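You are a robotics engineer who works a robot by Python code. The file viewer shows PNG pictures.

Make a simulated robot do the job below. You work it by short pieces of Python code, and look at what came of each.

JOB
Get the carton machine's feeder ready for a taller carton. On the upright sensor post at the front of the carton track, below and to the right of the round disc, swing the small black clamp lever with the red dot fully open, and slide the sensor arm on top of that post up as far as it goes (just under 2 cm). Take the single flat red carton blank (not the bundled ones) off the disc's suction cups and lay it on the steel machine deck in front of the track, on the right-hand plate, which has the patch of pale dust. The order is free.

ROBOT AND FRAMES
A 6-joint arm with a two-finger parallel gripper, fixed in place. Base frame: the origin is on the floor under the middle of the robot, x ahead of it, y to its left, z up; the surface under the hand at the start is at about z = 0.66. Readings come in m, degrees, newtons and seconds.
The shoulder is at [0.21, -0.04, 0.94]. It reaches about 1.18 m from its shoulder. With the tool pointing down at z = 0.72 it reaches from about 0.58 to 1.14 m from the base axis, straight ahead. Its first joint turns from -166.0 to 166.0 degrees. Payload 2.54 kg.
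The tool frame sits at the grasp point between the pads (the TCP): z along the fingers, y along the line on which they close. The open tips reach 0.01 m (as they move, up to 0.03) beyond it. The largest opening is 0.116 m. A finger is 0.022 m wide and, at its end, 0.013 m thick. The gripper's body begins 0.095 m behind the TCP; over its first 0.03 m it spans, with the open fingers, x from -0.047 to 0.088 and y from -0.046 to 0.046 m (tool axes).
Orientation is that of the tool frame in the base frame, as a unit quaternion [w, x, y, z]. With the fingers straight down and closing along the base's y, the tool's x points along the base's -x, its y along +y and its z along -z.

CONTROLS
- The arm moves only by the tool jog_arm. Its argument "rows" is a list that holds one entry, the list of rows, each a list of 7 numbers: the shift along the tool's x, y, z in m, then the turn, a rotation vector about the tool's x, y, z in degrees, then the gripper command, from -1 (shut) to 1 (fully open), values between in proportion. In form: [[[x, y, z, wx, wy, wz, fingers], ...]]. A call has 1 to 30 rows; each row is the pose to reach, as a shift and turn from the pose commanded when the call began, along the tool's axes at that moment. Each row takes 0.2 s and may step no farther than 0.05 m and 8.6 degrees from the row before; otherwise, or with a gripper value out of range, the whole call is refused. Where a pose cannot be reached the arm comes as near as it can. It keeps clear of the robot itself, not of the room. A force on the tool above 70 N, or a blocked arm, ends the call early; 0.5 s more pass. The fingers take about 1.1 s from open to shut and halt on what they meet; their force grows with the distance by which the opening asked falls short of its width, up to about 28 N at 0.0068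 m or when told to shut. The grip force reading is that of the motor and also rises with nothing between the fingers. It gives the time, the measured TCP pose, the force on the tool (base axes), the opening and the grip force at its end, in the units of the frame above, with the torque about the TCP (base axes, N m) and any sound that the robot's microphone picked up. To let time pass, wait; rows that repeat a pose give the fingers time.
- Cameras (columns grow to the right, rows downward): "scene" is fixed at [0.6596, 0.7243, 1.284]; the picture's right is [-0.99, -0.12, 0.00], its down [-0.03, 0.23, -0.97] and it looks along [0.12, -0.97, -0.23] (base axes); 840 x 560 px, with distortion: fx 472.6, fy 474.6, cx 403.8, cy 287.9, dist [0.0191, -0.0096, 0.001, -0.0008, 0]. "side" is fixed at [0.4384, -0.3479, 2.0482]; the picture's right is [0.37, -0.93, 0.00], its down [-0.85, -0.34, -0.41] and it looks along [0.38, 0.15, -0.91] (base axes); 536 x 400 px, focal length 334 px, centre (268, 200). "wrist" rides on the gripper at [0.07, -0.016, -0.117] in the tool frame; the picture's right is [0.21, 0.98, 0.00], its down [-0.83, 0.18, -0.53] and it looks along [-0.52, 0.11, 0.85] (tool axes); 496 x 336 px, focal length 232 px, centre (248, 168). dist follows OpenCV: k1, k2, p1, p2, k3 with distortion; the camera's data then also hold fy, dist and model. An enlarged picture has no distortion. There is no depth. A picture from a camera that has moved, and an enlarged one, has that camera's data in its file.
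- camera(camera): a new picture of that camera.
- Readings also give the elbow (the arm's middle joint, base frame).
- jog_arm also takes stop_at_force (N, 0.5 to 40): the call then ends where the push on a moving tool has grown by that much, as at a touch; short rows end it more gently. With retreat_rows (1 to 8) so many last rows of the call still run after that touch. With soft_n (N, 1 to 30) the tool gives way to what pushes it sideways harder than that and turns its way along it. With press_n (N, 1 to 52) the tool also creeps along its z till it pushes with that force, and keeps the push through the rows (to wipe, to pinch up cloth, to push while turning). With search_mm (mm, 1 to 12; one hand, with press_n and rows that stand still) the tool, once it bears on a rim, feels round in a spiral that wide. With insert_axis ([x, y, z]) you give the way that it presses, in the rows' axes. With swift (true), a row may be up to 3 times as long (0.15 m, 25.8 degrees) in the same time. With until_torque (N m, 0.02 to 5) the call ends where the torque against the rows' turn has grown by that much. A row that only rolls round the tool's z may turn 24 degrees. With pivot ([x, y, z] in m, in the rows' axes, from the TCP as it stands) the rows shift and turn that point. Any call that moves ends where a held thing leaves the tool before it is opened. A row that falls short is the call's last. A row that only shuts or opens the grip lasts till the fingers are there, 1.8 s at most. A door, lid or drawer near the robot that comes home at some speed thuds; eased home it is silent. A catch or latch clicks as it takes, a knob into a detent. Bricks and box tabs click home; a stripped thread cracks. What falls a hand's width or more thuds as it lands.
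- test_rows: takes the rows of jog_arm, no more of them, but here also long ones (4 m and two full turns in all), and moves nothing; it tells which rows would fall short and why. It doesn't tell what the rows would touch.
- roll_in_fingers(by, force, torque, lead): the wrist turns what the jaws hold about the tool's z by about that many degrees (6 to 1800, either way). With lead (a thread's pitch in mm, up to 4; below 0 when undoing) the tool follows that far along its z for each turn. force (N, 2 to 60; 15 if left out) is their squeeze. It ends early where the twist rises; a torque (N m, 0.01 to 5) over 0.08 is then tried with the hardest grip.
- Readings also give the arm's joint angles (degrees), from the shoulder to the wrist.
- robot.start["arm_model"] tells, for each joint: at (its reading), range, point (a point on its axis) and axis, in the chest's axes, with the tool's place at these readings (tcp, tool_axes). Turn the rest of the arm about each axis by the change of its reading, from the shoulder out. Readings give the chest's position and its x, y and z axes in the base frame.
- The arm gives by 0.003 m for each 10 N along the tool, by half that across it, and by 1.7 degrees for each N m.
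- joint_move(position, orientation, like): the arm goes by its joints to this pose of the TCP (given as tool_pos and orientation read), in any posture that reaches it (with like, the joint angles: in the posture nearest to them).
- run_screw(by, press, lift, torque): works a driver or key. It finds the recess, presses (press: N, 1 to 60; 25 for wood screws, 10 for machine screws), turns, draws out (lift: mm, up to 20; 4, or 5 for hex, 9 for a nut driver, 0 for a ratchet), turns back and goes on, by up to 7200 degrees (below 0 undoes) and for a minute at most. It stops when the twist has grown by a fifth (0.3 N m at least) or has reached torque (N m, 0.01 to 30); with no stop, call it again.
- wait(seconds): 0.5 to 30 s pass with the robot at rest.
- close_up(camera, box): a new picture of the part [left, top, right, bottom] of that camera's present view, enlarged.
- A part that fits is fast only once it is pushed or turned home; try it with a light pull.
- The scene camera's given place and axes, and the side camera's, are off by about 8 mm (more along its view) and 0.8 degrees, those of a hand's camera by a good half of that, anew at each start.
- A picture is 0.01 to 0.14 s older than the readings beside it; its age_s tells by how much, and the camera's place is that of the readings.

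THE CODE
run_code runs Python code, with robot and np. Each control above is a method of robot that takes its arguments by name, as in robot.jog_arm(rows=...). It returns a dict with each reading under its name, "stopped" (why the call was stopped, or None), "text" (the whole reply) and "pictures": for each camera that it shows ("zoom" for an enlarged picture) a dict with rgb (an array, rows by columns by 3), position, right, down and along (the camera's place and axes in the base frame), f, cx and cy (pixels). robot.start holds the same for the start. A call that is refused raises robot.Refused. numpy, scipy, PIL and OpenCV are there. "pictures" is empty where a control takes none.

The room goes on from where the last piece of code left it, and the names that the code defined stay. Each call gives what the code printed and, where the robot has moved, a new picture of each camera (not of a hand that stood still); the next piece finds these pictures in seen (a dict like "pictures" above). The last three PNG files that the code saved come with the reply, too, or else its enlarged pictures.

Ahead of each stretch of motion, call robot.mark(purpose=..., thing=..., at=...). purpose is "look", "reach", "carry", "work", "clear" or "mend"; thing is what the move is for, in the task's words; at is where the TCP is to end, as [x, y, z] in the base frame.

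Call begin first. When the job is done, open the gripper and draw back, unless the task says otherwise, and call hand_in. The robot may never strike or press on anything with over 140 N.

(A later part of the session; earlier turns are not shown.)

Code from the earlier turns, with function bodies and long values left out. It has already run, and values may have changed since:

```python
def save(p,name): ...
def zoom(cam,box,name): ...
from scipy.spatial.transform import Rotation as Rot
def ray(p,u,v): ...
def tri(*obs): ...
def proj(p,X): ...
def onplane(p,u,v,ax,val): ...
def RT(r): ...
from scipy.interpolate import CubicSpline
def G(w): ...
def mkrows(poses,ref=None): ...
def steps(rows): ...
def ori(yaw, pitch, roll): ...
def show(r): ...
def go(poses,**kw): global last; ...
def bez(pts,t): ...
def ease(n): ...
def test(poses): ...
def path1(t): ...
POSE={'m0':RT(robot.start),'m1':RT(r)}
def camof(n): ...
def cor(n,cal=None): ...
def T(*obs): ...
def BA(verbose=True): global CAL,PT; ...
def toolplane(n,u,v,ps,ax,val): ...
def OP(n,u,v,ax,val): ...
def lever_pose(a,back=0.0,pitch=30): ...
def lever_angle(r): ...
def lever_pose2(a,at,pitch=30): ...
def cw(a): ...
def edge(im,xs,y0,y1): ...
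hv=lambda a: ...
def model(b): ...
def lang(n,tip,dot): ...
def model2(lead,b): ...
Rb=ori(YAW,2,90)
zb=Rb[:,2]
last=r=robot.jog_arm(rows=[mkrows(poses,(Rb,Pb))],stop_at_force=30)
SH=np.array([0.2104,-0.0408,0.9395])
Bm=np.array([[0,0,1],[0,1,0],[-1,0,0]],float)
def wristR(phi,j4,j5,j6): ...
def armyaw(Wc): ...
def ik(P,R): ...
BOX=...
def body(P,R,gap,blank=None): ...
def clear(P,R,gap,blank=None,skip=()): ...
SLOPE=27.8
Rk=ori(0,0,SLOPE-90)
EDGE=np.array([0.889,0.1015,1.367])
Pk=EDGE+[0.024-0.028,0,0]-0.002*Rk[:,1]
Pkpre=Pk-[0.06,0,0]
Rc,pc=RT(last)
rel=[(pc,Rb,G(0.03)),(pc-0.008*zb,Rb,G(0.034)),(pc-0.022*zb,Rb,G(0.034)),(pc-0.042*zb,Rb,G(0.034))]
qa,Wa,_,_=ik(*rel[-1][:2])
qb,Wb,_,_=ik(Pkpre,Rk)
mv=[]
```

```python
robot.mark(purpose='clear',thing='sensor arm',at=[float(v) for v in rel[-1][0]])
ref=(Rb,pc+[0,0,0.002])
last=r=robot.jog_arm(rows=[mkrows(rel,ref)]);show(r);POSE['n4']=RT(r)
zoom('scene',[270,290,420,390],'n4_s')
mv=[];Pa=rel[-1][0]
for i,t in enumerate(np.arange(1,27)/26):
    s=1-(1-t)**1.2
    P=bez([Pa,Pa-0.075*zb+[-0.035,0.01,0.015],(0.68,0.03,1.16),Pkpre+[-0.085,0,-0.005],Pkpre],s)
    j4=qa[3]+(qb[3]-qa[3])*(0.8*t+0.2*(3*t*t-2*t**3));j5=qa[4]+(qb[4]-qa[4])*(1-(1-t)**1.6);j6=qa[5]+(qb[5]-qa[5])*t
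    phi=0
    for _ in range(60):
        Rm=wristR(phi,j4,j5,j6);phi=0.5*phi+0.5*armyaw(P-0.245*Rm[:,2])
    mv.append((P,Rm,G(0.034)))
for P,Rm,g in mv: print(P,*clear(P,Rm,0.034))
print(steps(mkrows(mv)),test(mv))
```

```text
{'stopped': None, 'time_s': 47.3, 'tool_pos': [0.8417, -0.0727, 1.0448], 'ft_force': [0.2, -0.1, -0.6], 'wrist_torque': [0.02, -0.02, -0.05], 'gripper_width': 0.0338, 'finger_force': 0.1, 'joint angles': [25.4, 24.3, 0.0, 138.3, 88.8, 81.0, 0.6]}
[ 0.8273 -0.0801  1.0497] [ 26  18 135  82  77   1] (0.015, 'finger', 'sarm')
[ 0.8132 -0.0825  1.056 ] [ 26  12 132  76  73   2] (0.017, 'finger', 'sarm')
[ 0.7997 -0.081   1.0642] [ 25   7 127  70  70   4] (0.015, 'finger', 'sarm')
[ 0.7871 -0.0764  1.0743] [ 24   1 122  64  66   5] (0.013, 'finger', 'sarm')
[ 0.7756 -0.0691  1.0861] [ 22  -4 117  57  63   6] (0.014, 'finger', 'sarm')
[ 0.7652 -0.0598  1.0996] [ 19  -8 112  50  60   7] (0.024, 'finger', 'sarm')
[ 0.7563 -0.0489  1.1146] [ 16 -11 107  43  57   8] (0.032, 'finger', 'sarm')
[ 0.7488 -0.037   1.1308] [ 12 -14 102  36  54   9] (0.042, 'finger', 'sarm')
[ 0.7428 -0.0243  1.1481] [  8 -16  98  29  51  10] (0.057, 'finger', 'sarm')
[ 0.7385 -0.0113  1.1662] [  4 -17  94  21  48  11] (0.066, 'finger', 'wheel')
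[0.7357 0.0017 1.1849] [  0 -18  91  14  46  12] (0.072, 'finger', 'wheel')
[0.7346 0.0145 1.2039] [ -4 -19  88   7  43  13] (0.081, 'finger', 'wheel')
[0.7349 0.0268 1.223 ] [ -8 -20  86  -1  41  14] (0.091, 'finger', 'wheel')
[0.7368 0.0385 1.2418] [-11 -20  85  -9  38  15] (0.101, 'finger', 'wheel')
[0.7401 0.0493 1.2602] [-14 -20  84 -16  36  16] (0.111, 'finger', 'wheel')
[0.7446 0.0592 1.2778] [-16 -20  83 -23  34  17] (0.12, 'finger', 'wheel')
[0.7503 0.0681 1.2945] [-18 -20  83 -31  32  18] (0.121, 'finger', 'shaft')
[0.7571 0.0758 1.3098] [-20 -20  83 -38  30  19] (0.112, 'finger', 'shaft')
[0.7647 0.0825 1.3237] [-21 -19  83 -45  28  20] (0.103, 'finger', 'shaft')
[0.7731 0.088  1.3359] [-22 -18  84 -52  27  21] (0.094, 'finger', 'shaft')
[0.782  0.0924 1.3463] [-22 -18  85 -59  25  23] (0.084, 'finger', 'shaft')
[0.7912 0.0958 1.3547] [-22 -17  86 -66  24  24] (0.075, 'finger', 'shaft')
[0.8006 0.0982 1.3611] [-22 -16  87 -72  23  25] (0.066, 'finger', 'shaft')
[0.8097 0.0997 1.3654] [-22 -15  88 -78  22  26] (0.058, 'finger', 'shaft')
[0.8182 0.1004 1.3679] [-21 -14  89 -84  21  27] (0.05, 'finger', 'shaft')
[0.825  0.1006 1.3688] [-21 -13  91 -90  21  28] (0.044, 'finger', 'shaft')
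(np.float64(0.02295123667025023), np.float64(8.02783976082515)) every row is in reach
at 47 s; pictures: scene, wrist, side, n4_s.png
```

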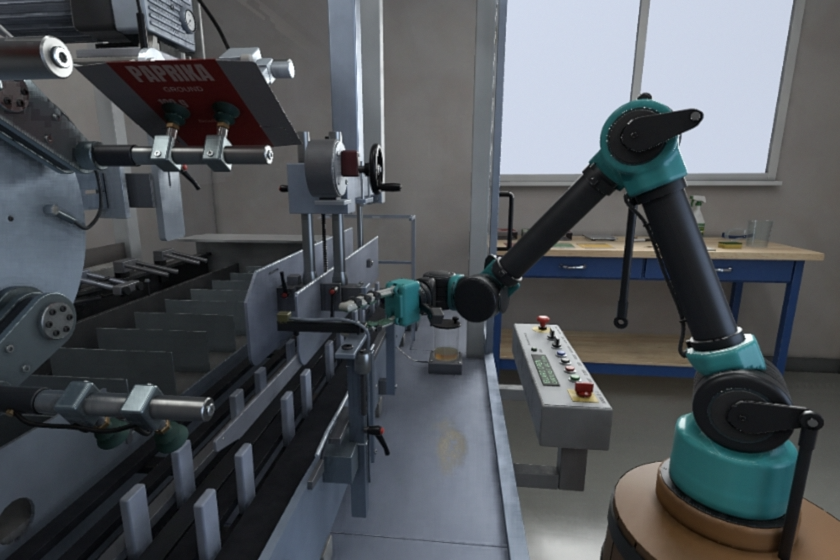

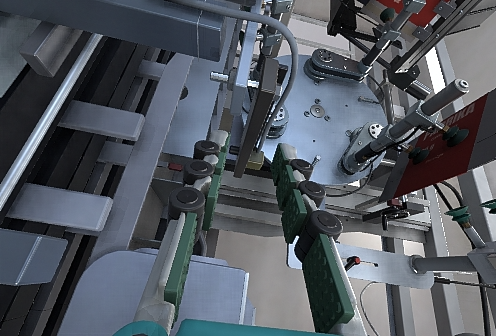

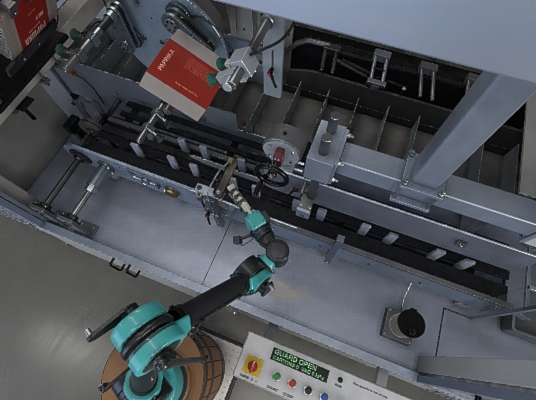

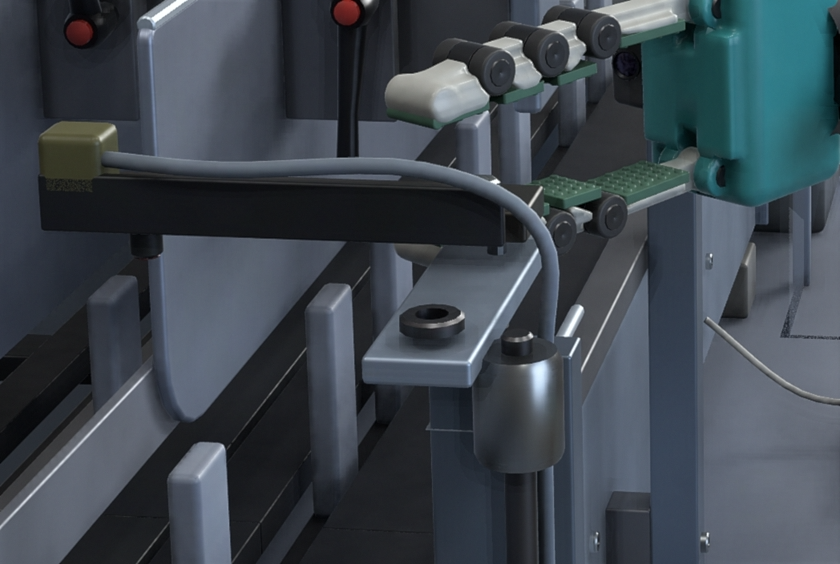

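```python
mv=[]
for i,t in enumerate(np.arange(1,27)/26):
    s=1-(1-t)**1.2
    P=bez([Pa,Pa-0.10*zb+[-0.035,0.0,0.02],(0.665,0.02,1.17),Pkpre+[-0.085,0,-0.005],Pkpre],s)
    j4=qa[3]+(qb[3]-qa[3])*(0.8*t+0.2*(3*t*t-2*t**3));j5=qa[4]+(qb[4]-qa[4])*(1-(1-t)**1.6);j6=qa[5]+(qb[5]-qa[5])*t
    phi=0
    for _ in range(60):
        Rm=wristR(phi,j4,j5,j6);phi=0.5*phi+0.5*armyaw(P-0.245*Rm[:,2])
    mv.append((P,Rm,G(0.034)))
cl=[clear(P,Rm,0.034)[1] for P,Rm,g in mv];print(min(cl),cl[:8])
st=steps(mkrows(mv));tx=test(mv);print(st,tx)
if min(cl)[0]>0.015 and st[1]<8.6 and tx.startswith('every'):
    robot.mark(purpose='reach',thing='single flat red carton blank',at=[float(v) for v in Pk])
    r=go(mv);POSE['k1']=RT(r)
    zoom('wrist',[130,30,390,230],'k1_w')
    zoom('scene',[200,40,400,175],'k1_s')
    zoom('side',[120,50,240,170],'k1_d')
```

```text
(0.021, 'finger', 'sarm') [(0.021, 'finger', 'sarm'), (0.026, 'finger', 'sarm'), (0.028, 'finger', 'sarm'), (0.027, 'finger', 'sarm'), (0.029, 'finger', 'sarm'), (0.036, 'finger', 'sarm'), (0.046, 'finger', 'wheel'), (0.054, 'body', 'wheel')]
(np.float64(0.02345912193518133), np.float64(8.388298259182394)) every row is in reach
{'stopped': None, 'time_s': 53.7, 'tool_pos': [0.8248, 0.0989, 1.3681], 'ft_force': [-0.2, 0.5, 0.7], 'wrist_torque': [0.01, 0.02, 0.04], 'gripper_width': 0.0338, 'finger_force': 0.0, 'joint angles': [-20.8, -12.9, 0.0, 90.6, -90.2, 20.8, 27.9]}
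at 54 s; pictures: scene, wrist, side, k1_w.png, k1_s.png, k1_d.png
```

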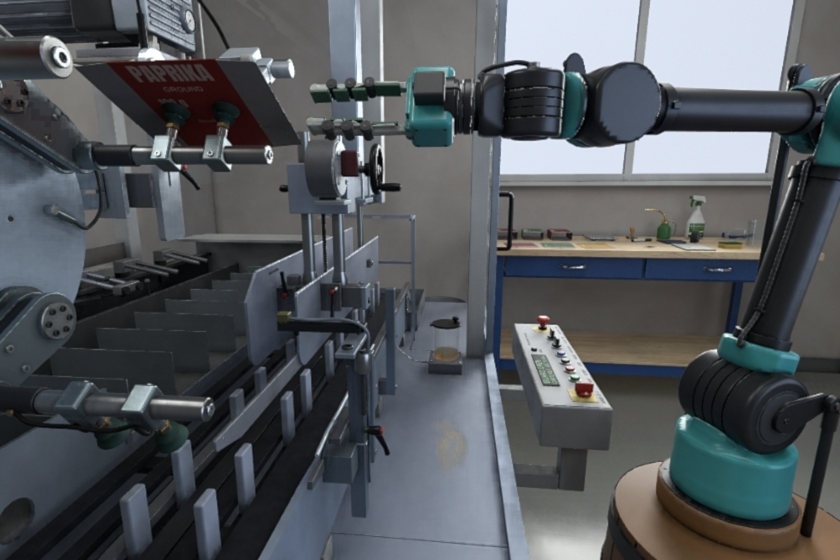

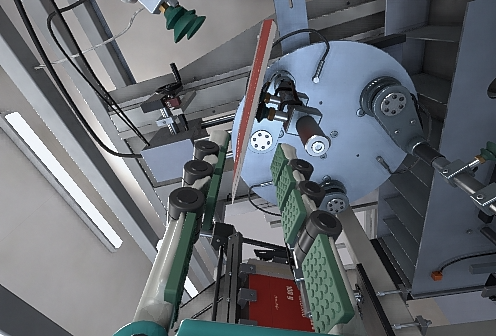

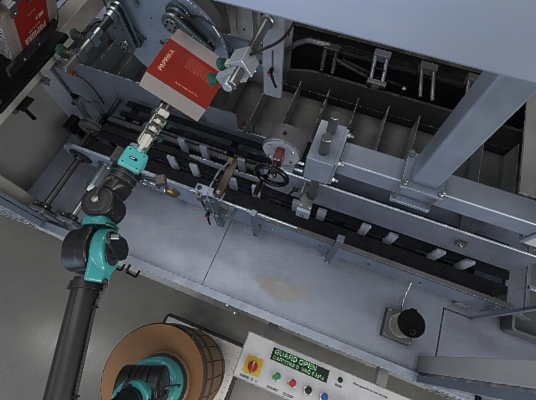

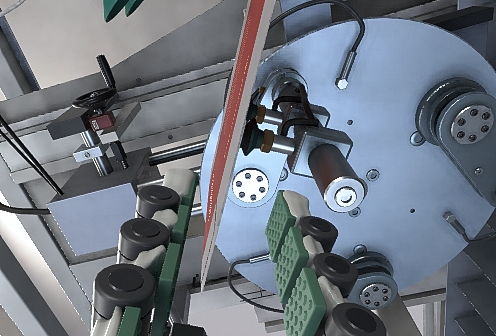

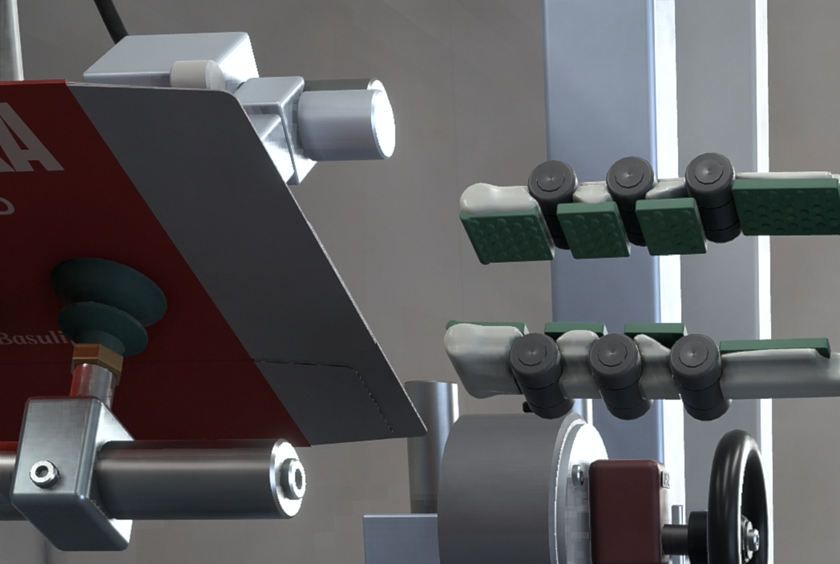

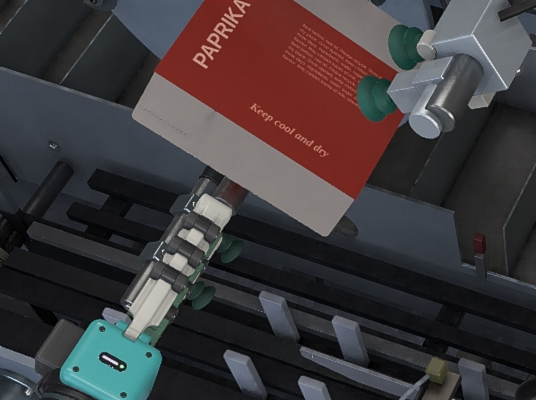

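```python
zoom('wrist',[225,5,315,66],'k1_c3')
zoom('wrist',[190,155,280,216],'k1_c2')
R,p=POSE['k1']
for uv in [(201,290),(240,135),(272,10)]:
    X=OP('k1_w',*uv,0,0.889);print(X,R.T@(X-p))
print('pads',toolplane('k1_w',196,174,'k1',0,0.011),toolplane('k1_w',281,191,'k1',0,0.011))
print('scene pads',toolplane('k1_s',461,215,'k1',0,-0.011),toolplane('k1_s',481,263,'k1',0,0.011),toolplane('k1_s',447,322,'k1',0,-0.011))
for n in ['c3','r2','r2f','c1','r1']: print(n,R.T@(PT[n]-p),proj(cor('k1_w'),PT[n]))
```

```text
[0.889  0.1713 1.4055] [-0.0815  0.0005  0.0642]
[0.889  0.0843 1.3591] [0.0171 0.0012 0.0642]
[0.889  0.0376 1.334 ] [0.0702 0.0017 0.0642]
pads [ 0.011  -0.0159  0.0239] [0.011  0.0187 0.0243]
scene pads [-0.011  -0.0135  0.0261] [ 0.011  -0.0131  0.0266] [-0.011   0.0224  0.0267]
c3 [0.0803 0.0028 0.0648] [281.7392 -18.4127]
r2 [-0.0878  0.0011  0.1066] [204.0199 257.1931]
r2f [0.0846 0.0029 0.1085] [274.2678 -27.9456]
c1 [-0.0838 -0.      0.2775] [212.7411 160.2419]
r1 [-0.0893  0.001   0.2343] [210.9851 182.1393]
at 54 s; pictures: k1_c3.png, k1_c2.png
```

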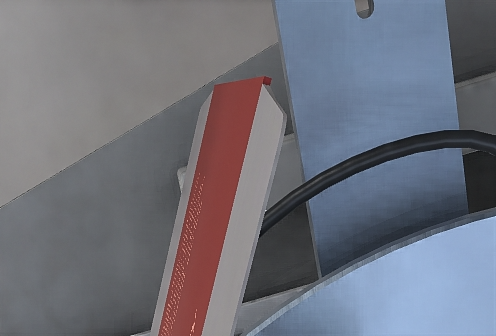

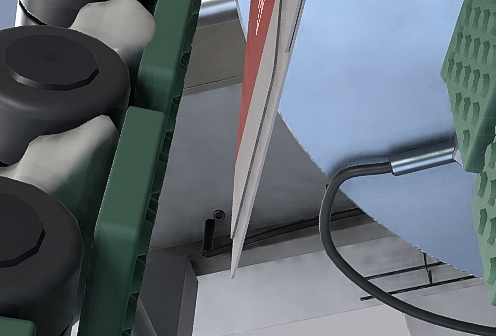

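```python
R,p=POSE['k1']
Pk=p+R@np.array([-0.001,-0.001,0.062])
poses=[(p+(Pk-p)*t,R,G(w)) for t,w in zip(ease(6),[0.032,0.028,0.024,0.02,0.017,0.015])]+[(Pk,R,-1)]
r=go(poses);POSE['k2']=RT(r);print(r['text']);CMD=(R,Pk)
zoom('wrist',[130,0,390,200],'k2_w')
zoom('scene',[150,40,350,175],'k2_s')
zoom('side',[130,20,270,125],'k2_d')
```

```text
{'stopped': None, 'time_s': 56.0, 'tool_pos': [0.8873, 0.1009, 1.3693], 'ft_force': [0.5, 0.2, 0.5], 'wrist_torque': [-0.01, -0.06, 0.01], 'gripper_width': 0.0011, 'finger_force': 23.2, 'joint angles': [-18.0, -5.2, 0.0, 91.9, -89.7, 18.1, 27.5]}
time_s: 56.0
tool_pos: [0.8873, 0.1009, 1.3693]
orientation: [0.604, -0.365, 0.607, -0.367]
ft_force: [0.5, 0.2, 0.5]
wrist_torque: [-0.01, -0.06, 0.01]
gripper_width: 0.0011
finger_force: 23.2
joint angles: [-18.0, -5.2, 0.0, 91.9, -89.7, 18.1, 27.5]
elbow: [0.1708, -0.0516, 1.3837]
joints allow a turn about the tool's z of: [140.0, -200.0]
chest position: [0.2105, -0.0009, 0.9392]
chest axes: [[1.0, 0.0, -0.0007], [0.0, 1.0, 0.0], [0.0007, 0.0, 1.0]]
at 56 s; pictures: scene, wrist, side, k2_w.png, k2_s.png, k2_d.png
```

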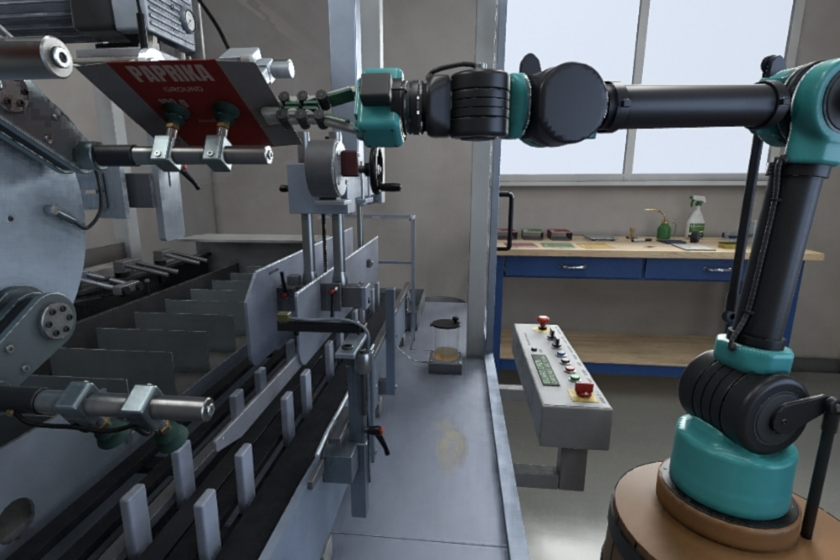

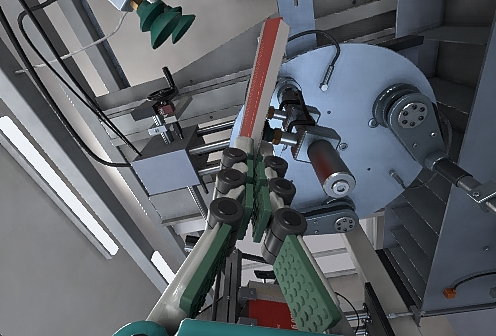

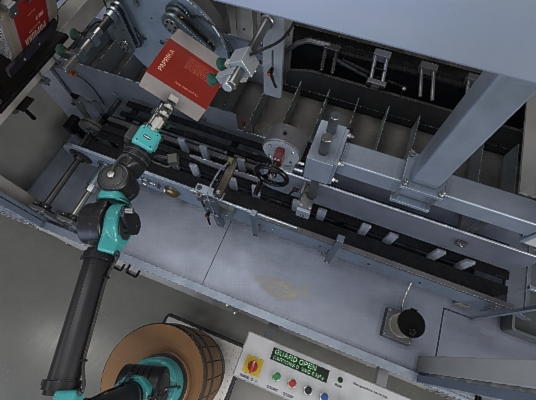

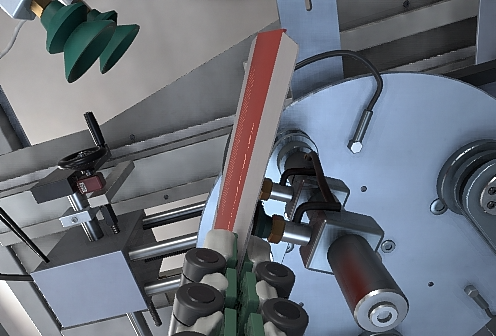

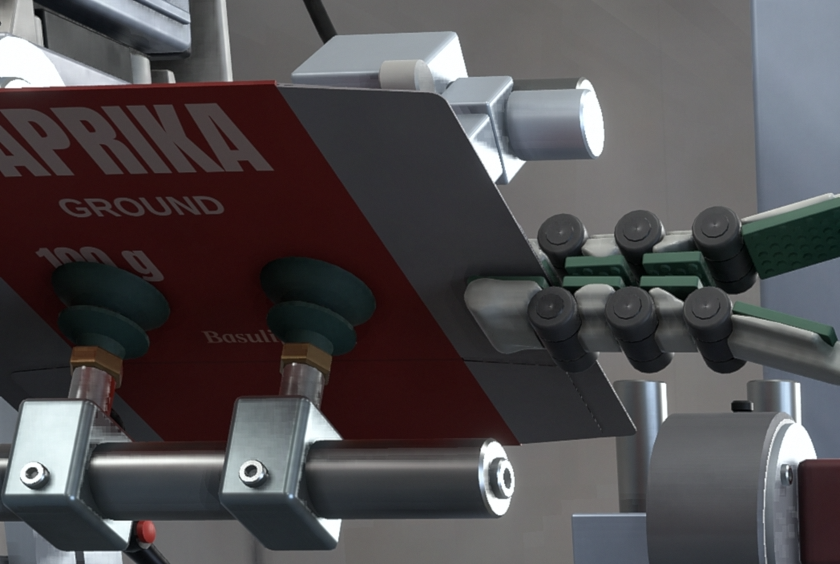

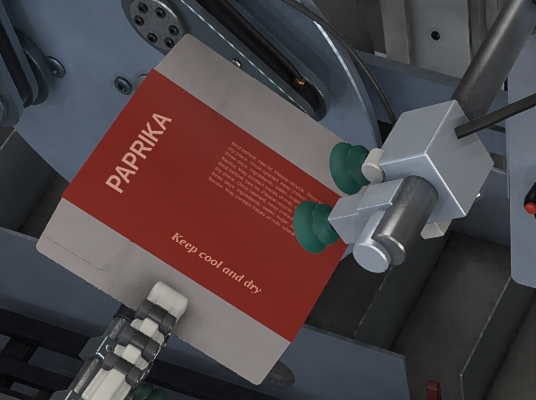

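```python
robot.mark(purpose='carry',thing='single flat red carton blank',at=[0.73,-0.45,0.72])
R,p=CMD
poses=[(p-R[:,1]*d,R,-1) for d in [0.002,0.005,0.009,0.014,0.018]]
last=r=robot.jog_arm(rows=[mkrows(poses,CMD)],stop_at_force=12);print(r['text']);POSE['k3']=RT(r)
if r['stopped'] is None: CMD=(R,poses[-1][0])
zoom('wrist',[130,0,390,200],'k3_w')
zoom('scene',[60,25,320,200],'k3_s')
```

```text
time_s: 57.3
tool_pos: [0.8864, 0.0922, 1.3844]
orientation: [0.604, -0.367, 0.607, -0.365]
ft_force: [1.5, 0.2, -1.1]
wrist_torque: [0.0, 0.05, 0.03]
gripper_width: 0.0011
finger_force: 23.3
joint angles: [-17.0, -5.6, 0.0, 89.4, -89.2, 17.0, 26.9]
elbow: [0.1685, -0.0536, 1.3849]
joints allow a turn about the tool's z of: [140.0, -200.0]
chest position: [0.2105, -0.0009, 0.9392]
chest axes: [[1.0, 0.0, -0.0007], [0.0, 1.0, 0.0001], [0.0007, -0.0001, 1.0]]
at 57 s; pictures: scene, wrist, side, k3_w.png, k3_s.png
```

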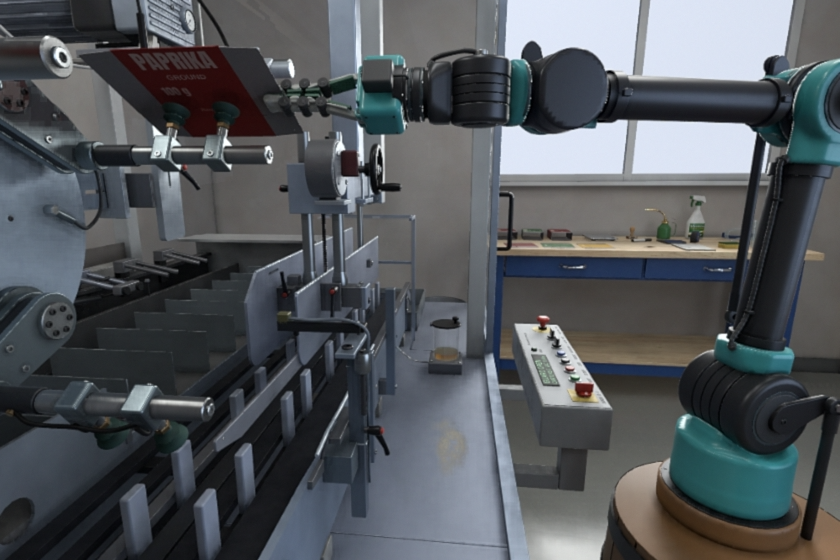

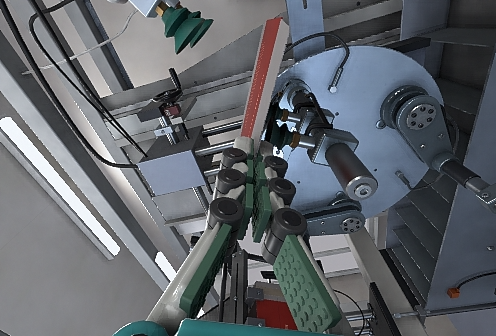

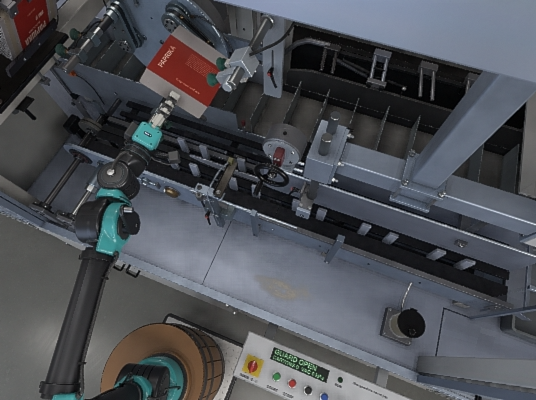

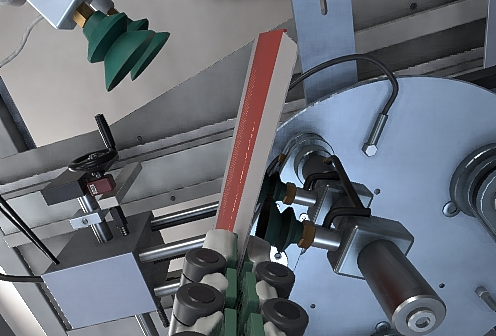

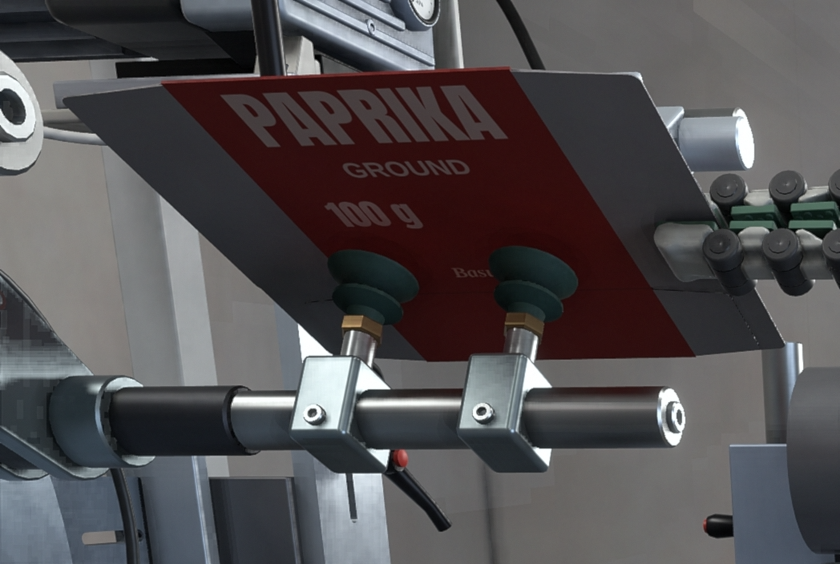

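```python
from scipy.interpolate import PchipInterpolator
BL=[np.array([x,0.002,z]) for x in (-0.088,0,0.088) for z in (0.002,0.07,0.14,0.217)]
R,p=CMD
ZD=0.660;XC=0.715;YFAR=-0.567;TH=27.0
def place_pose(th,h):   # far edge h above the deck
    Rm=ori(-90,th,-90);far=np.array([XC,YFAR,ZD+h]);return far-Rm@np.array([0,0.003,0.216]),Rm
Pf,Rf=place_pose(TH,0.025);print(Pf,ik(Pf,Rf)[0],ik(*place_pose(TH,0))[0])
WP=np.array([[*p,0,0,-62.2],[0.79,0.093,1.388,0,0,-62.2],[0.69,0.088,1.392,-3,0,-63],[0.60,0.03,1.392,-28,0,-70],[0.565,-0.09,1.34,-58,3,-79],[0.60,-0.24,1.17,-82,12,-87],[0.675,-0.34,0.95,-90,22,-90],[*Pf,-90,TH,-90]])
seg=np.linalg.norm(np.diff(WP[:,:3],axis=0),axis=1)+0.002*np.abs(np.diff(WP[:,3]));sv=np.r_[0,np.cumsum(seg)]/seg.sum()
spl=CubicSpline(sv,WP[:,:3],bc_type='natural');ang=PchipInterpolator(sv,WP[:,3:])
v=np.minimum(1,np.minimum(np.arange(1,31)/4,np.arange(30,0,-1)/5));ss=np.cumsum(v)/v.sum()
dR=Rot.from_matrix(ori(0,0,-62.2).T@R).as_rotvec()
carry=[(spl(s),ori(*ang(s))@Rot.from_rotvec(dR*max(0,1-s*2.5)).as_matrix(),-1) for s in ss]
for P,Rm,g in carry: print(P,*clear(P,Rm,0.002,BL))
rows=mkrows(carry,CMD);print(steps(rows),robot.test_rows(rows=[rows])['text'])
```

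```text
[ 0.715  -0.3759  0.7857] [ 13.0336  41.5989 161.9233 -62.3905  78.4079  -5.9993] [ 13.0336  45.1646 164.9705 -62.3905  78.4079  -5.9993]
[0.8748 0.0913 1.3857] [-17  -7  89 -90  17  28] (0.041, 'blank', 'counter')
[0.8508 0.0918 1.3863] [-19 -10  89 -90  19  28] (0.04, 'blank', 'counter')
[0.8147 0.0926 1.3873] [-20 -14  88 -90  20  28] (0.039, 'blank', 'counter')
[0.7666 0.0932 1.3888] [-23 -20  85 -90  24  28] (0.038, 'blank', 'counter')
[0.7202 0.0919 1.3906] [-28 -26  83 -90  29  27] (0.036, 'blank', 'counter')
[0.6794 0.0855 1.3926] [-32 -30  80 -90  36  27] (0.047, 'blank', 'counter')
[0.6461 0.0724 1.3943] [-39 -32  79 -90  49  25] (0.055, 'blank', 'wheel')
[0.6199 0.0534 1.3946] [-45 -32  79 -90  64  22] (0.004, 'blank', 'wheel')
[0.5998 0.0296 1.3919] [-47 -32  79 -90  75  20] (0.011, 'blank', 'wheel')
[0.5847 0.0024 1.3853] [-47 -31  80 -90  83  18] (0.022, 'blank', 'wheel')
[ 0.5743 -0.0273  1.3746] [-44 -31  82 -89  88  15] (0.031, 'blank', 'wheel')
[ 0.5679 -0.058   1.3598] [-40 -30  84 -88  92  13] (0.009, 'blank', 'wheel')
[ 0.5651 -0.0886  1.341 ] [-35 -29  86 -87  93  11] (0.01, 'blank', 'wheel')
[ 0.5653 -0.1179  1.3184] [-30 -29  89 -86  93  10] (0.023, 'blank', 'wheel')
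[ 0.5682 -0.1458  1.2924] [-24 -27  93 -84  93   8] (0.055, 'blank', 'wheel')
[ 0.5737 -0.1724  1.2635] [-19 -24  97 -83  92   6] (0.066, 'blank', 'wheel')
[ 0.5813 -0.1976  1.232 ] [-14 -21 102 -81  91   5] (0.078, 'blank', 'wheel')
[ 0.5909 -0.2215  1.1985] [ -9 -17 108 -79  89   4] (0.075, 'blank', 'wheel')
[ 0.6022 -0.2441  1.1634] [ -5 -13 113 -78  88   2] (0.078, 'blank', 'wheel')
[ 0.6149 -0.2654  1.127 ] [ -2  -8 119 -76  86   1] (0.087, 'blank', 'wheel')
[ 0.6284 -0.2853  1.0894] [  1  -2 125 -74  85   0] (0.1, 'body', 'wheel')
[ 0.6424 -0.3036  1.0503] [  4   3 131 -72  84  -1] (0.089, 'wrist', 'wheel')
[ 0.6564 -0.3201  1.0098] [  6  10 136 -70  83  -2] (0.08, 'blank', 'bp2')
[ 0.6698 -0.3347  0.9676] [  8  16 142 -68  82  -3] (0.066, 'blank', 'bp2')
[ 0.6822 -0.3471  0.9238] [ 10  22 148 -67  81  -4] (0.054, 'blank', 'bp2')
[ 0.6937 -0.3577  0.8786] [ 11  28 153 -65  80  -5] (0.043, 'blank', 'bp2')
[ 0.7024 -0.3653  0.8417] [ 12  34 157 -64  79  -5] (0.034, 'blank', 'bp2')
[ 0.7087 -0.3707  0.8138] [ 12  38 159 -63  79  -6] (0.027, 'blank', 'bp2')
[ 0.7129 -0.3742  0.7951] [ 13  40 161 -63  79  -6] (0.023, 'blank', 'bp2')
[ 0.715  -0.3759  0.7857] [ 13  42 162 -62  78  -6] (0.021, 'blank', 'bp2')
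(np.float64(0.048150128792900114), np.float64(9.470436076183907)) every row is in reach
at 57 s; pictures: scene, wrist, side
```

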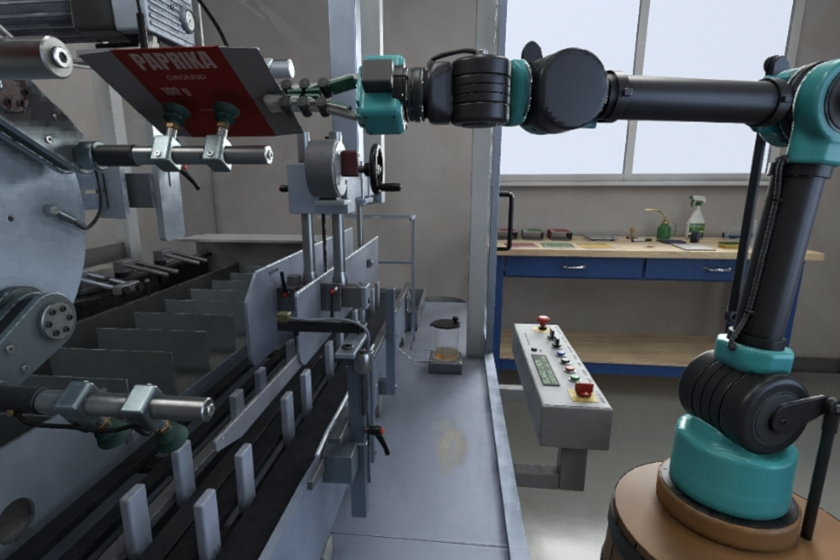

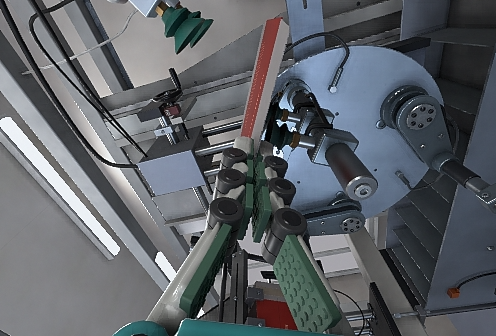

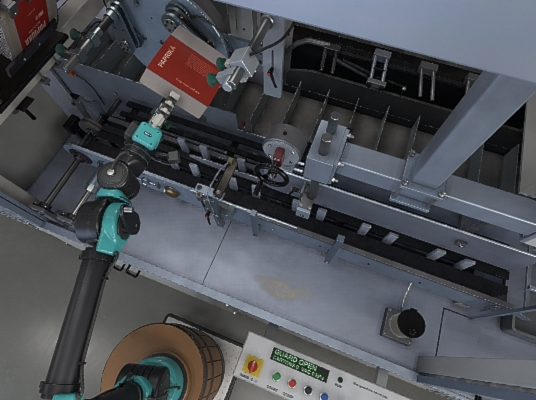

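```python
WP=np.array([[*p,0,0,-62.2],[0.79,0.094,1.388,0,0,-62.2],[0.68,0.095,1.40,-2,0,-64],[0.58,0.045,1.415,-26,0,-74],[0.53,-0.075,1.365,-57,2,-83],[0.57,-0.235,1.18,-82,12,-88],[0.665,-0.34,0.95,-90,22,-90],[*Pf,-90,TH,-90]])
seg=np.linalg.norm(np.diff(WP[:,:3],axis=0),axis=1)+0.002*np.abs(np.diff(WP[:,3]));sv=np.r_[0,np.cumsum(seg)]/seg.sum()
spl=CubicSpline(sv,WP[:,:3],bc_type='natural');ang=PchipInterpolator(sv,WP[:,3:])
pose_s=lambda s:(spl(s),ori(*ang(s))@Rot.from_rotvec(dR*max(0,1-s*2.5)).as_matrix(),-1)
fs=np.linspace(0,1,400);fp=[pose_s(s) for s in fs]
cost=np.r_[0,np.cumsum([max(np.linalg.norm(b[0]-a[0])/0.05,np.degrees(Rot.from_matrix(a[1].T@b[1]).magnitude())/8.6) for a,b in zip(fp[:-1],fp[1:])])];print(cost[-1])
v=np.minimum(1,np.minimum(np.arange(1,31)/3,np.arange(30,0,-1)/4));ss=np.interp(np.cumsum(v)/v.sum()*cost[-1],cost,fs)
carry=[pose_s(s) for s in ss]
BL=[np.array([x,0.002,z]) for x in (-0.088,-0.044,0,0.044,0.088) for z in (0.002,0.04,0.08,0.12,0.17,0.217)]
for P,Rm,g in carry: print(P,*clear(P,Rm,0.002,BL))
rows=mkrows(carry,CMD);print(steps(rows))
txt=robot.test_rows(rows=[rows])['text'];print(txt)
```

```text
25.121703012298696
[0.8716 0.0913 1.3856] [-18  -8  89 -90  18  28] (0.031, 'blank', 'counter')
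[0.8411 0.0921 1.3861] [-19 -11  89 -90  19  28] (0.031, 'blank', 'counter')
[0.7955 0.0937 1.3877] [-22 -17  87 -90  22  28] (0.031, 'blank', 'counter')
[0.75   0.096  1.3911] [-25 -22  84 -90  25  27] (0.03, 'blank', 'counter')
[0.7047 0.0967 1.3963] [-30 -27  81 -90  31  27] (0.025, 'blank', 'counter')
[0.6599 0.0916 1.4035] [-36 -32  78 -90  39  25] (0.051, 'blank', 'counter')
[0.6251 0.0796 1.4102] [-44 -33  76 -90  54  22] (0.061, 'blank', 'wheel')
[0.6023 0.0657 1.414 ] [-49 -33  75 -90  67  19] (0.03, 'blank', 'wheel')
[0.5821 0.0474 1.4151] [-52 -32  75 -90  77  16] (0.035, 'blank', 'wheel')
[0.5634 0.0229 1.4117] [-53 -32  76 -90  86  14] (0.052, 'blank', 'wheel')
[ 0.5494 -0.0033  1.4037] [-52 -32  77 -90  92  11] (0.052, 'blank', 'wheel')
[ 0.5387 -0.0322  1.391 ] [-49 -32  79 -89  97   9] (0.041, 'blank', 'wheel')
[ 0.5311 -0.0664  1.3709] [-44 -32  81 -88  99   8] (0.04, 'blank', 'wheel')
[ 0.5285 -0.1026  1.3433] [-37 -32  84 -87  99   6] (0.056, 'blank', 'wheel')
[ 0.5312 -0.1356  1.3118] [-30 -31  88 -85  98   5] (0.077, 'blank', 'wheel')
[ 0.5379 -0.1655  1.278 ] [-23 -29  93 -83  96   4] (0.097, 'blank', 'wheel')
[ 0.5477 -0.1928  1.2428] [-17 -26  99 -81  93   4] (0.105, 'blank', 'wheel')
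[ 0.5599 -0.2179  1.2066] [-11 -22 105 -79  91   3] (0.104, 'blank', 'wheel')
[ 0.574  -0.2412  1.1699] [ -6 -18 111 -78  89   2] (0.101, 'blank', 'wheel')
[ 0.5895 -0.2629  1.1328] [ -2 -12 117 -76  87   1] (0.104, 'blank', 'wheel')
[ 0.6059 -0.2828  1.0951] [  1  -6 124 -74  86   0] (0.119, 'blank', 'wheel')
[ 0.6226 -0.301   1.0567] [  4   0 130 -72  84  -1] (0.105, 'wrist', 'wheel')
[ 0.6391 -0.3173  1.0174] [  6   7 136 -70  83  -2] (0.096, 'blank', 'bp2')
[ 0.6551 -0.3317  0.9771] [  8  13 141 -69  82  -3] (0.081, 'blank', 'bp2')
[ 0.67   -0.344   0.9357] [  9  19 147 -67  81  -4] (0.066, 'blank', 'bp2')
[ 0.6837 -0.3544  0.8934] [ 11  26 152 -66  80  -4] (0.052, 'blank', 'bp2')
[ 0.6965 -0.3635  0.8505] [ 12  32 156 -64  79  -5] (0.039, 'blank', 'bp2')
[ 0.7058 -0.3698  0.8182] [ 12  37 159 -63  79  -6] (0.03, 'blank', 'bp2')
[ 0.712  -0.3739  0.7966] [ 13  40 161 -63  79  -6] (0.024, 'blank', 'bp2')
[ 0.715  -0.3759  0.7857] [ 13  42 162 -62  78  -6] (0.021, 'blank', 'bp2')
(np.float64(0.04567411129567701), np.float64(7.856582721439682))
every row is in reach
at 57 s; pictures: scene, wrist, side
```

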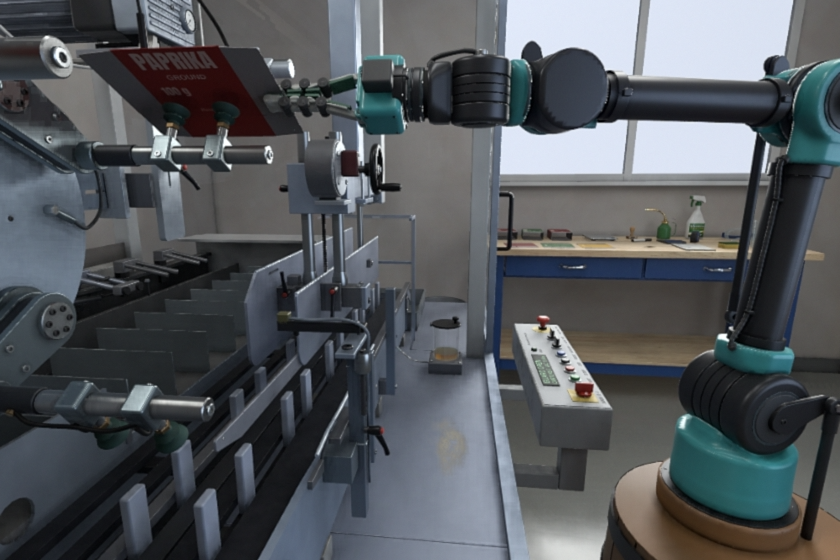

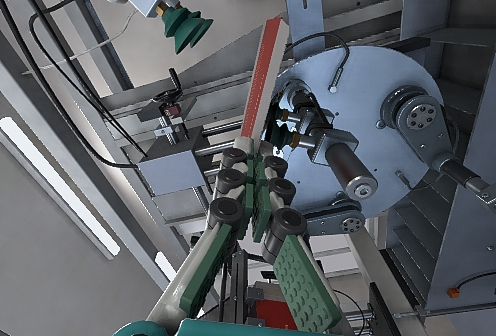

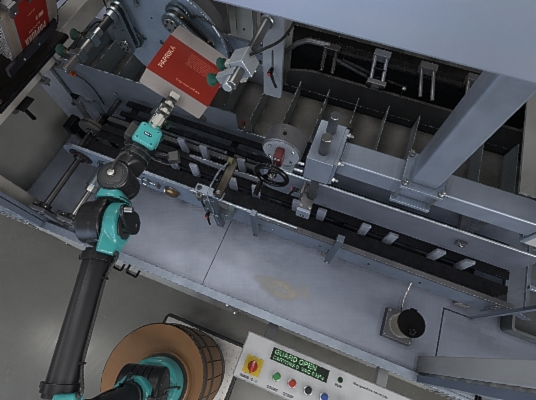

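```python
robot.mark(purpose='carry',thing='single flat red carton blank',at=[0.715,-0.36,0.705])
last=r=robot.jog_arm(rows=[rows]);print(r['text']);POSE['p1']=RT(r)
if r['stopped'] is None: CMD=(Rf,Pf)
zoom('scene',[350,300,530,460],'p1_s')
zoom('side',[220,220,420,370],'p1_d')
```

```text
time_s: 64.5
tool_pos: [0.715, -0.3721, 0.7848]
orientation: [-0.001, -0.002, 0.853, -0.521]
ft_force: [0.3, 0.5, 0.7]
wrist_torque: [0.01, -0.01, -0.02]
gripper_width: 0.0011
finger_force: 23.6
joint angles: [12.7, 41.3, 0.0, 161.9, -62.2, 78.7, -6.1]
elbow: [0.4957, -0.1016, 1.2721]
joints allow a turn about the tool's z of: [170.0, -160.0]
chest position: [0.2106, -0.0012, 0.9393]
chest axes: [[1.0, 0.0, -0.0009], [0.0, 1.0, 0.0007], [0.0009, -0.0007, 1.0]]
at 64 s; pictures: scene, wrist, side, p1_s.png, p1_d.png
```

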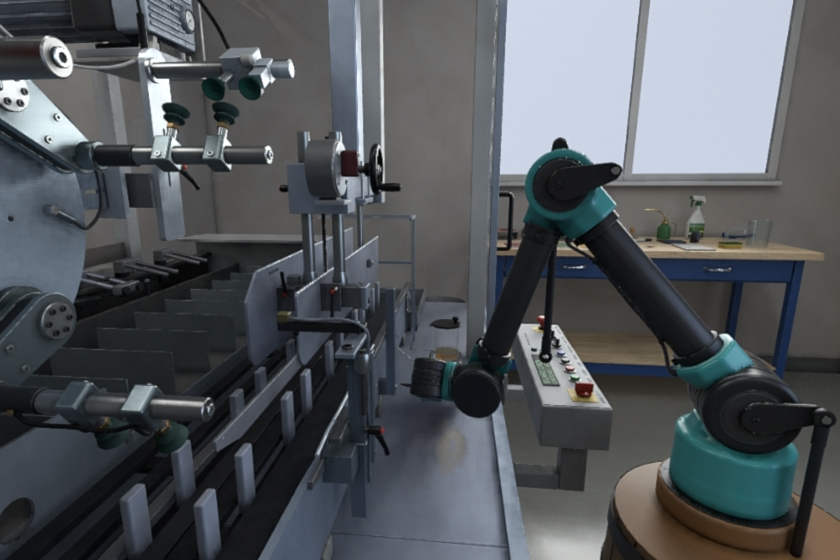

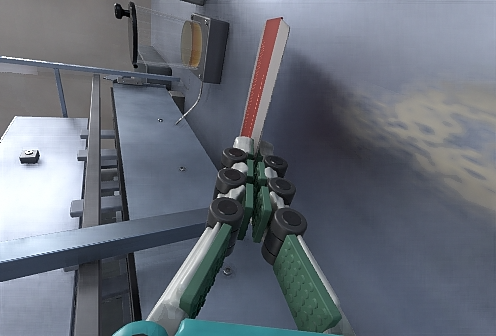

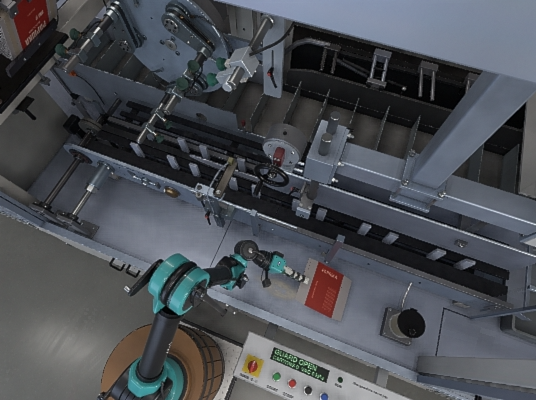

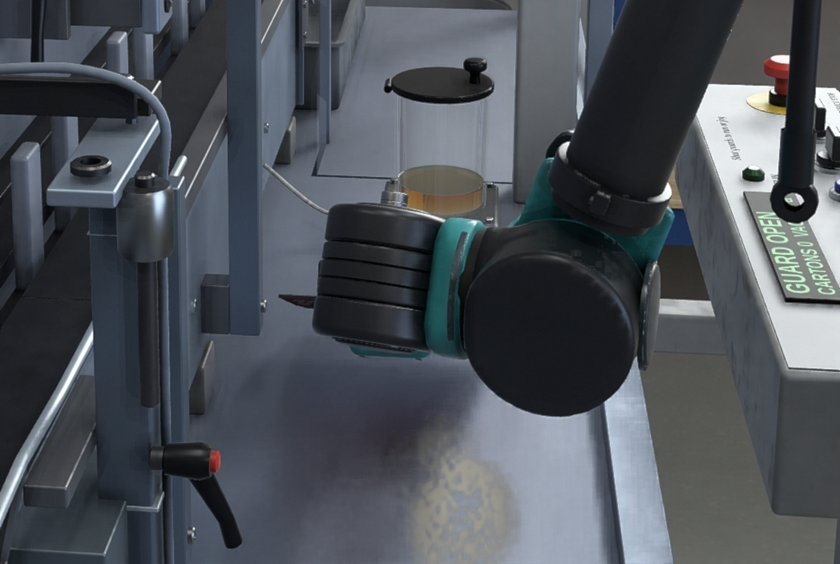

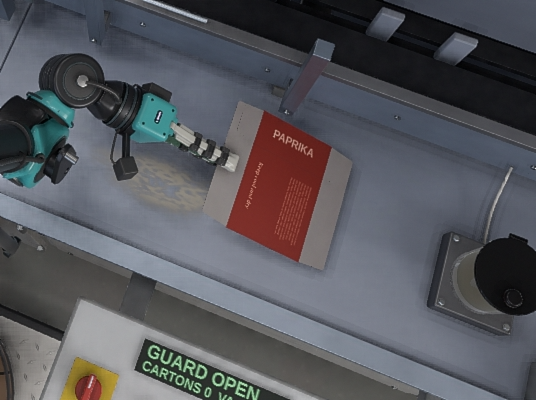

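```python
zoom('wrist',[200,5,350,150],'p1_w')
zoom('side',[190,275,260,345],'p1_rod')
R,p=POSE['p1']
for q in [(0.086,0.002,0.002),(0.086,0.002,0.216),(0.08,0.002,0.216),(0,0.002,0.216),(-0.086,0.002,0.216),(-0.086,0.002,0.002)]:
    X=p+R@np.array(q);print(q,X,proj(cor('p1_w'),X),proj(cor('p1_d'),X),proj(cor('p1_s'),X))
```

```text
(0.086, 0.002, 0.002) [ 0.629  -0.3732  0.7824] [298.9984  12.005 ] [197.5577 219.9736] [534.805  309.9603]
(0.086, 0.002, 0.216) [ 0.6291 -0.5636  0.6847] [226.5813  28.8562] [318.0372 279.4825] [527.1426 321.446 ]
(0.08, 0.002, 0.216) [ 0.6351 -0.5635  0.6847] [223.6365  42.1619] [319.2131 275.3377] [519.6725 321.1669]
(0, 0.002, 0.216) [ 0.7151 -0.5634  0.6844] [189.8012 195.0416] [334.4909 221.4843] [420.8035 317.4737]
(-0.086, 0.002, 0.216) [ 0.8011 -0.5632  0.6841] [161.9566 320.8534] [350.1255 166.3732] [316.016  313.5594]
(-0.086, 0.002, 0.002) [ 0.801  -0.3728  0.7818] [137.5969 593.26  ] [237.4274 104.6674] [286.525  300.8877]
at 64 s; pictures: p1_w.png, p1_rod.png
```

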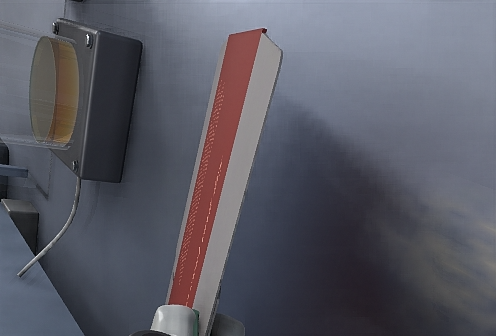

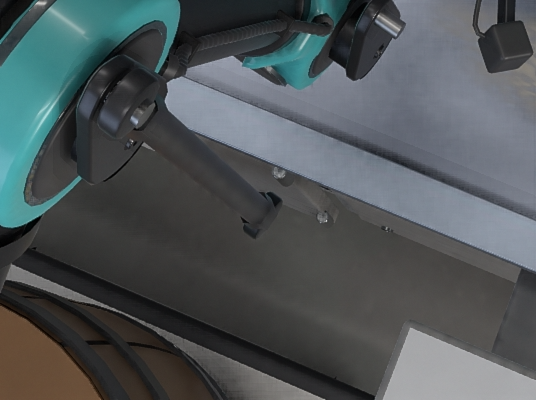

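```python
R,p=POSE['p1']
FAR=p+R@np.array([0,0.002,0.216]);FAR[2]=ZD+0.001
down=[(p+np.array([0,0,-0.0215*t]),Rf,-1) for t in ease(4)]
def lay(thb,th,g,zN):
    Rm=ori(-90,th,-90);N=FAR+0.214*np.array([0,np.cos(np.radians(thb)),np.sin(np.radians(thb))])
    return N-Rm@np.array([0,0.002+g/2,zN]),Rm,G(g)
low=[]
for t in ease(12):
    thb=TH+(7.3-TH)*t;g=0.006+0.020*min(1,t*1.5)
    low.append(lay(thb,TH+(43.5-TH)*t,g,0.002+0.006*t))
def tipz(P,Rm,g): return (P+Rm@np.array([0,0.002+(g+1)/2*0.116/2+0.013,0.028]))[2]
for P,Rm,g in down+low: print(P,np.round(ik(P,Rm)[0],1),round(tipz(P,Rm,g),4),clear(P,Rm,0.026,skip=[('finger','deck')])[1])
print(steps(mkrows(down+low)),test(down+low))
```

```text
[ 0.715  -0.3721  0.7804] [ 12.6  42.3 162.7 -62.4  78.8  -5.8] 0.7544 (0.05, 'wrist', 'bp1')
[ 0.715  -0.3721  0.7741] [ 12.6  43.2 163.5 -62.4  78.8  -5.8] 0.748 (0.05, 'wrist', 'bp1')
[ 0.715  -0.3721  0.7677] [ 12.6  44.1 164.2 -62.4  78.8  -5.8] 0.7416 (0.05, 'wrist', 'bp1')
[ 0.715  -0.3721  0.7633] [ 12.6  44.8 164.8 -62.4  78.8  -5.8] 0.7372 (0.05, 'wrist', 'bp1')
[ 0.7151 -0.3716  0.7609] [ 12.8  44.7 164.6 -61.6  78.7  -6. ] 0.7313 (0.05, 'wrist', 'bp1')
[ 0.7151 -0.3697  0.7575] [ 12.8  44.5 164.5 -60.4  78.8  -6.3] 0.7266 (0.05, 'wrist', 'bp1')
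[ 0.7151 -0.3677  0.7532] [ 12.9  44.4 164.4 -59.   78.9  -6.6] 0.7209 (0.05, 'wrist', 'bp1')
[ 0.7151 -0.3656  0.7483] [ 13.   44.3 164.3 -57.4  79.   -7. ] 0.7144 (0.05, 'wrist', 'bp1')
[ 0.7151 -0.3636  0.7429] [ 13.2  44.3 164.2 -55.7  79.   -7.4] 0.7075 (0.05, 'wrist', 'bp1')
[ 0.7151 -0.362   0.7372] [ 13.5  44.3 164.1 -54.   79.   -7.9] 0.7002 (0.051, 'wrist', 'bp1')
[ 0.7151 -0.3607  0.7314] [ 13.8  44.3 164.  -52.2  79.   -8.4] 0.6929 (0.051, 'wrist', 'bp1')
[ 0.7151 -0.3595  0.7252] [ 14.1  44.4 163.9 -50.5  79.   -8.9] 0.6859 (0.051, 'wrist', 'bp1')
[ 0.7151 -0.358   0.7188] [ 14.4  44.6 164.  -48.9  79.   -9.4] 0.6793 (0.052, 'wrist', 'bp1')
[ 0.7151 -0.3569  0.713 ] [ 14.7  44.8 164.1 -47.5  79.   -9.9] 0.6735 (0.052, 'wrist', 'bp1')
[ 0.7151 -0.3561  0.7082] [ 15.   45.  164.2 -46.4  79.  -10.3] 0.6686 (0.053, 'wrist', 'bp1')
[ 0.7151 -0.3556  0.7046] [ 15.2  45.2 164.2 -45.5  79.  -10.6] 0.665 (0.053, 'wrist', 'bp1')
(np.float64(0.006628823033284125), np.float64(1.7092013888888897)) every row is in reach
at 64 s; pictures: scene, wrist, side
```

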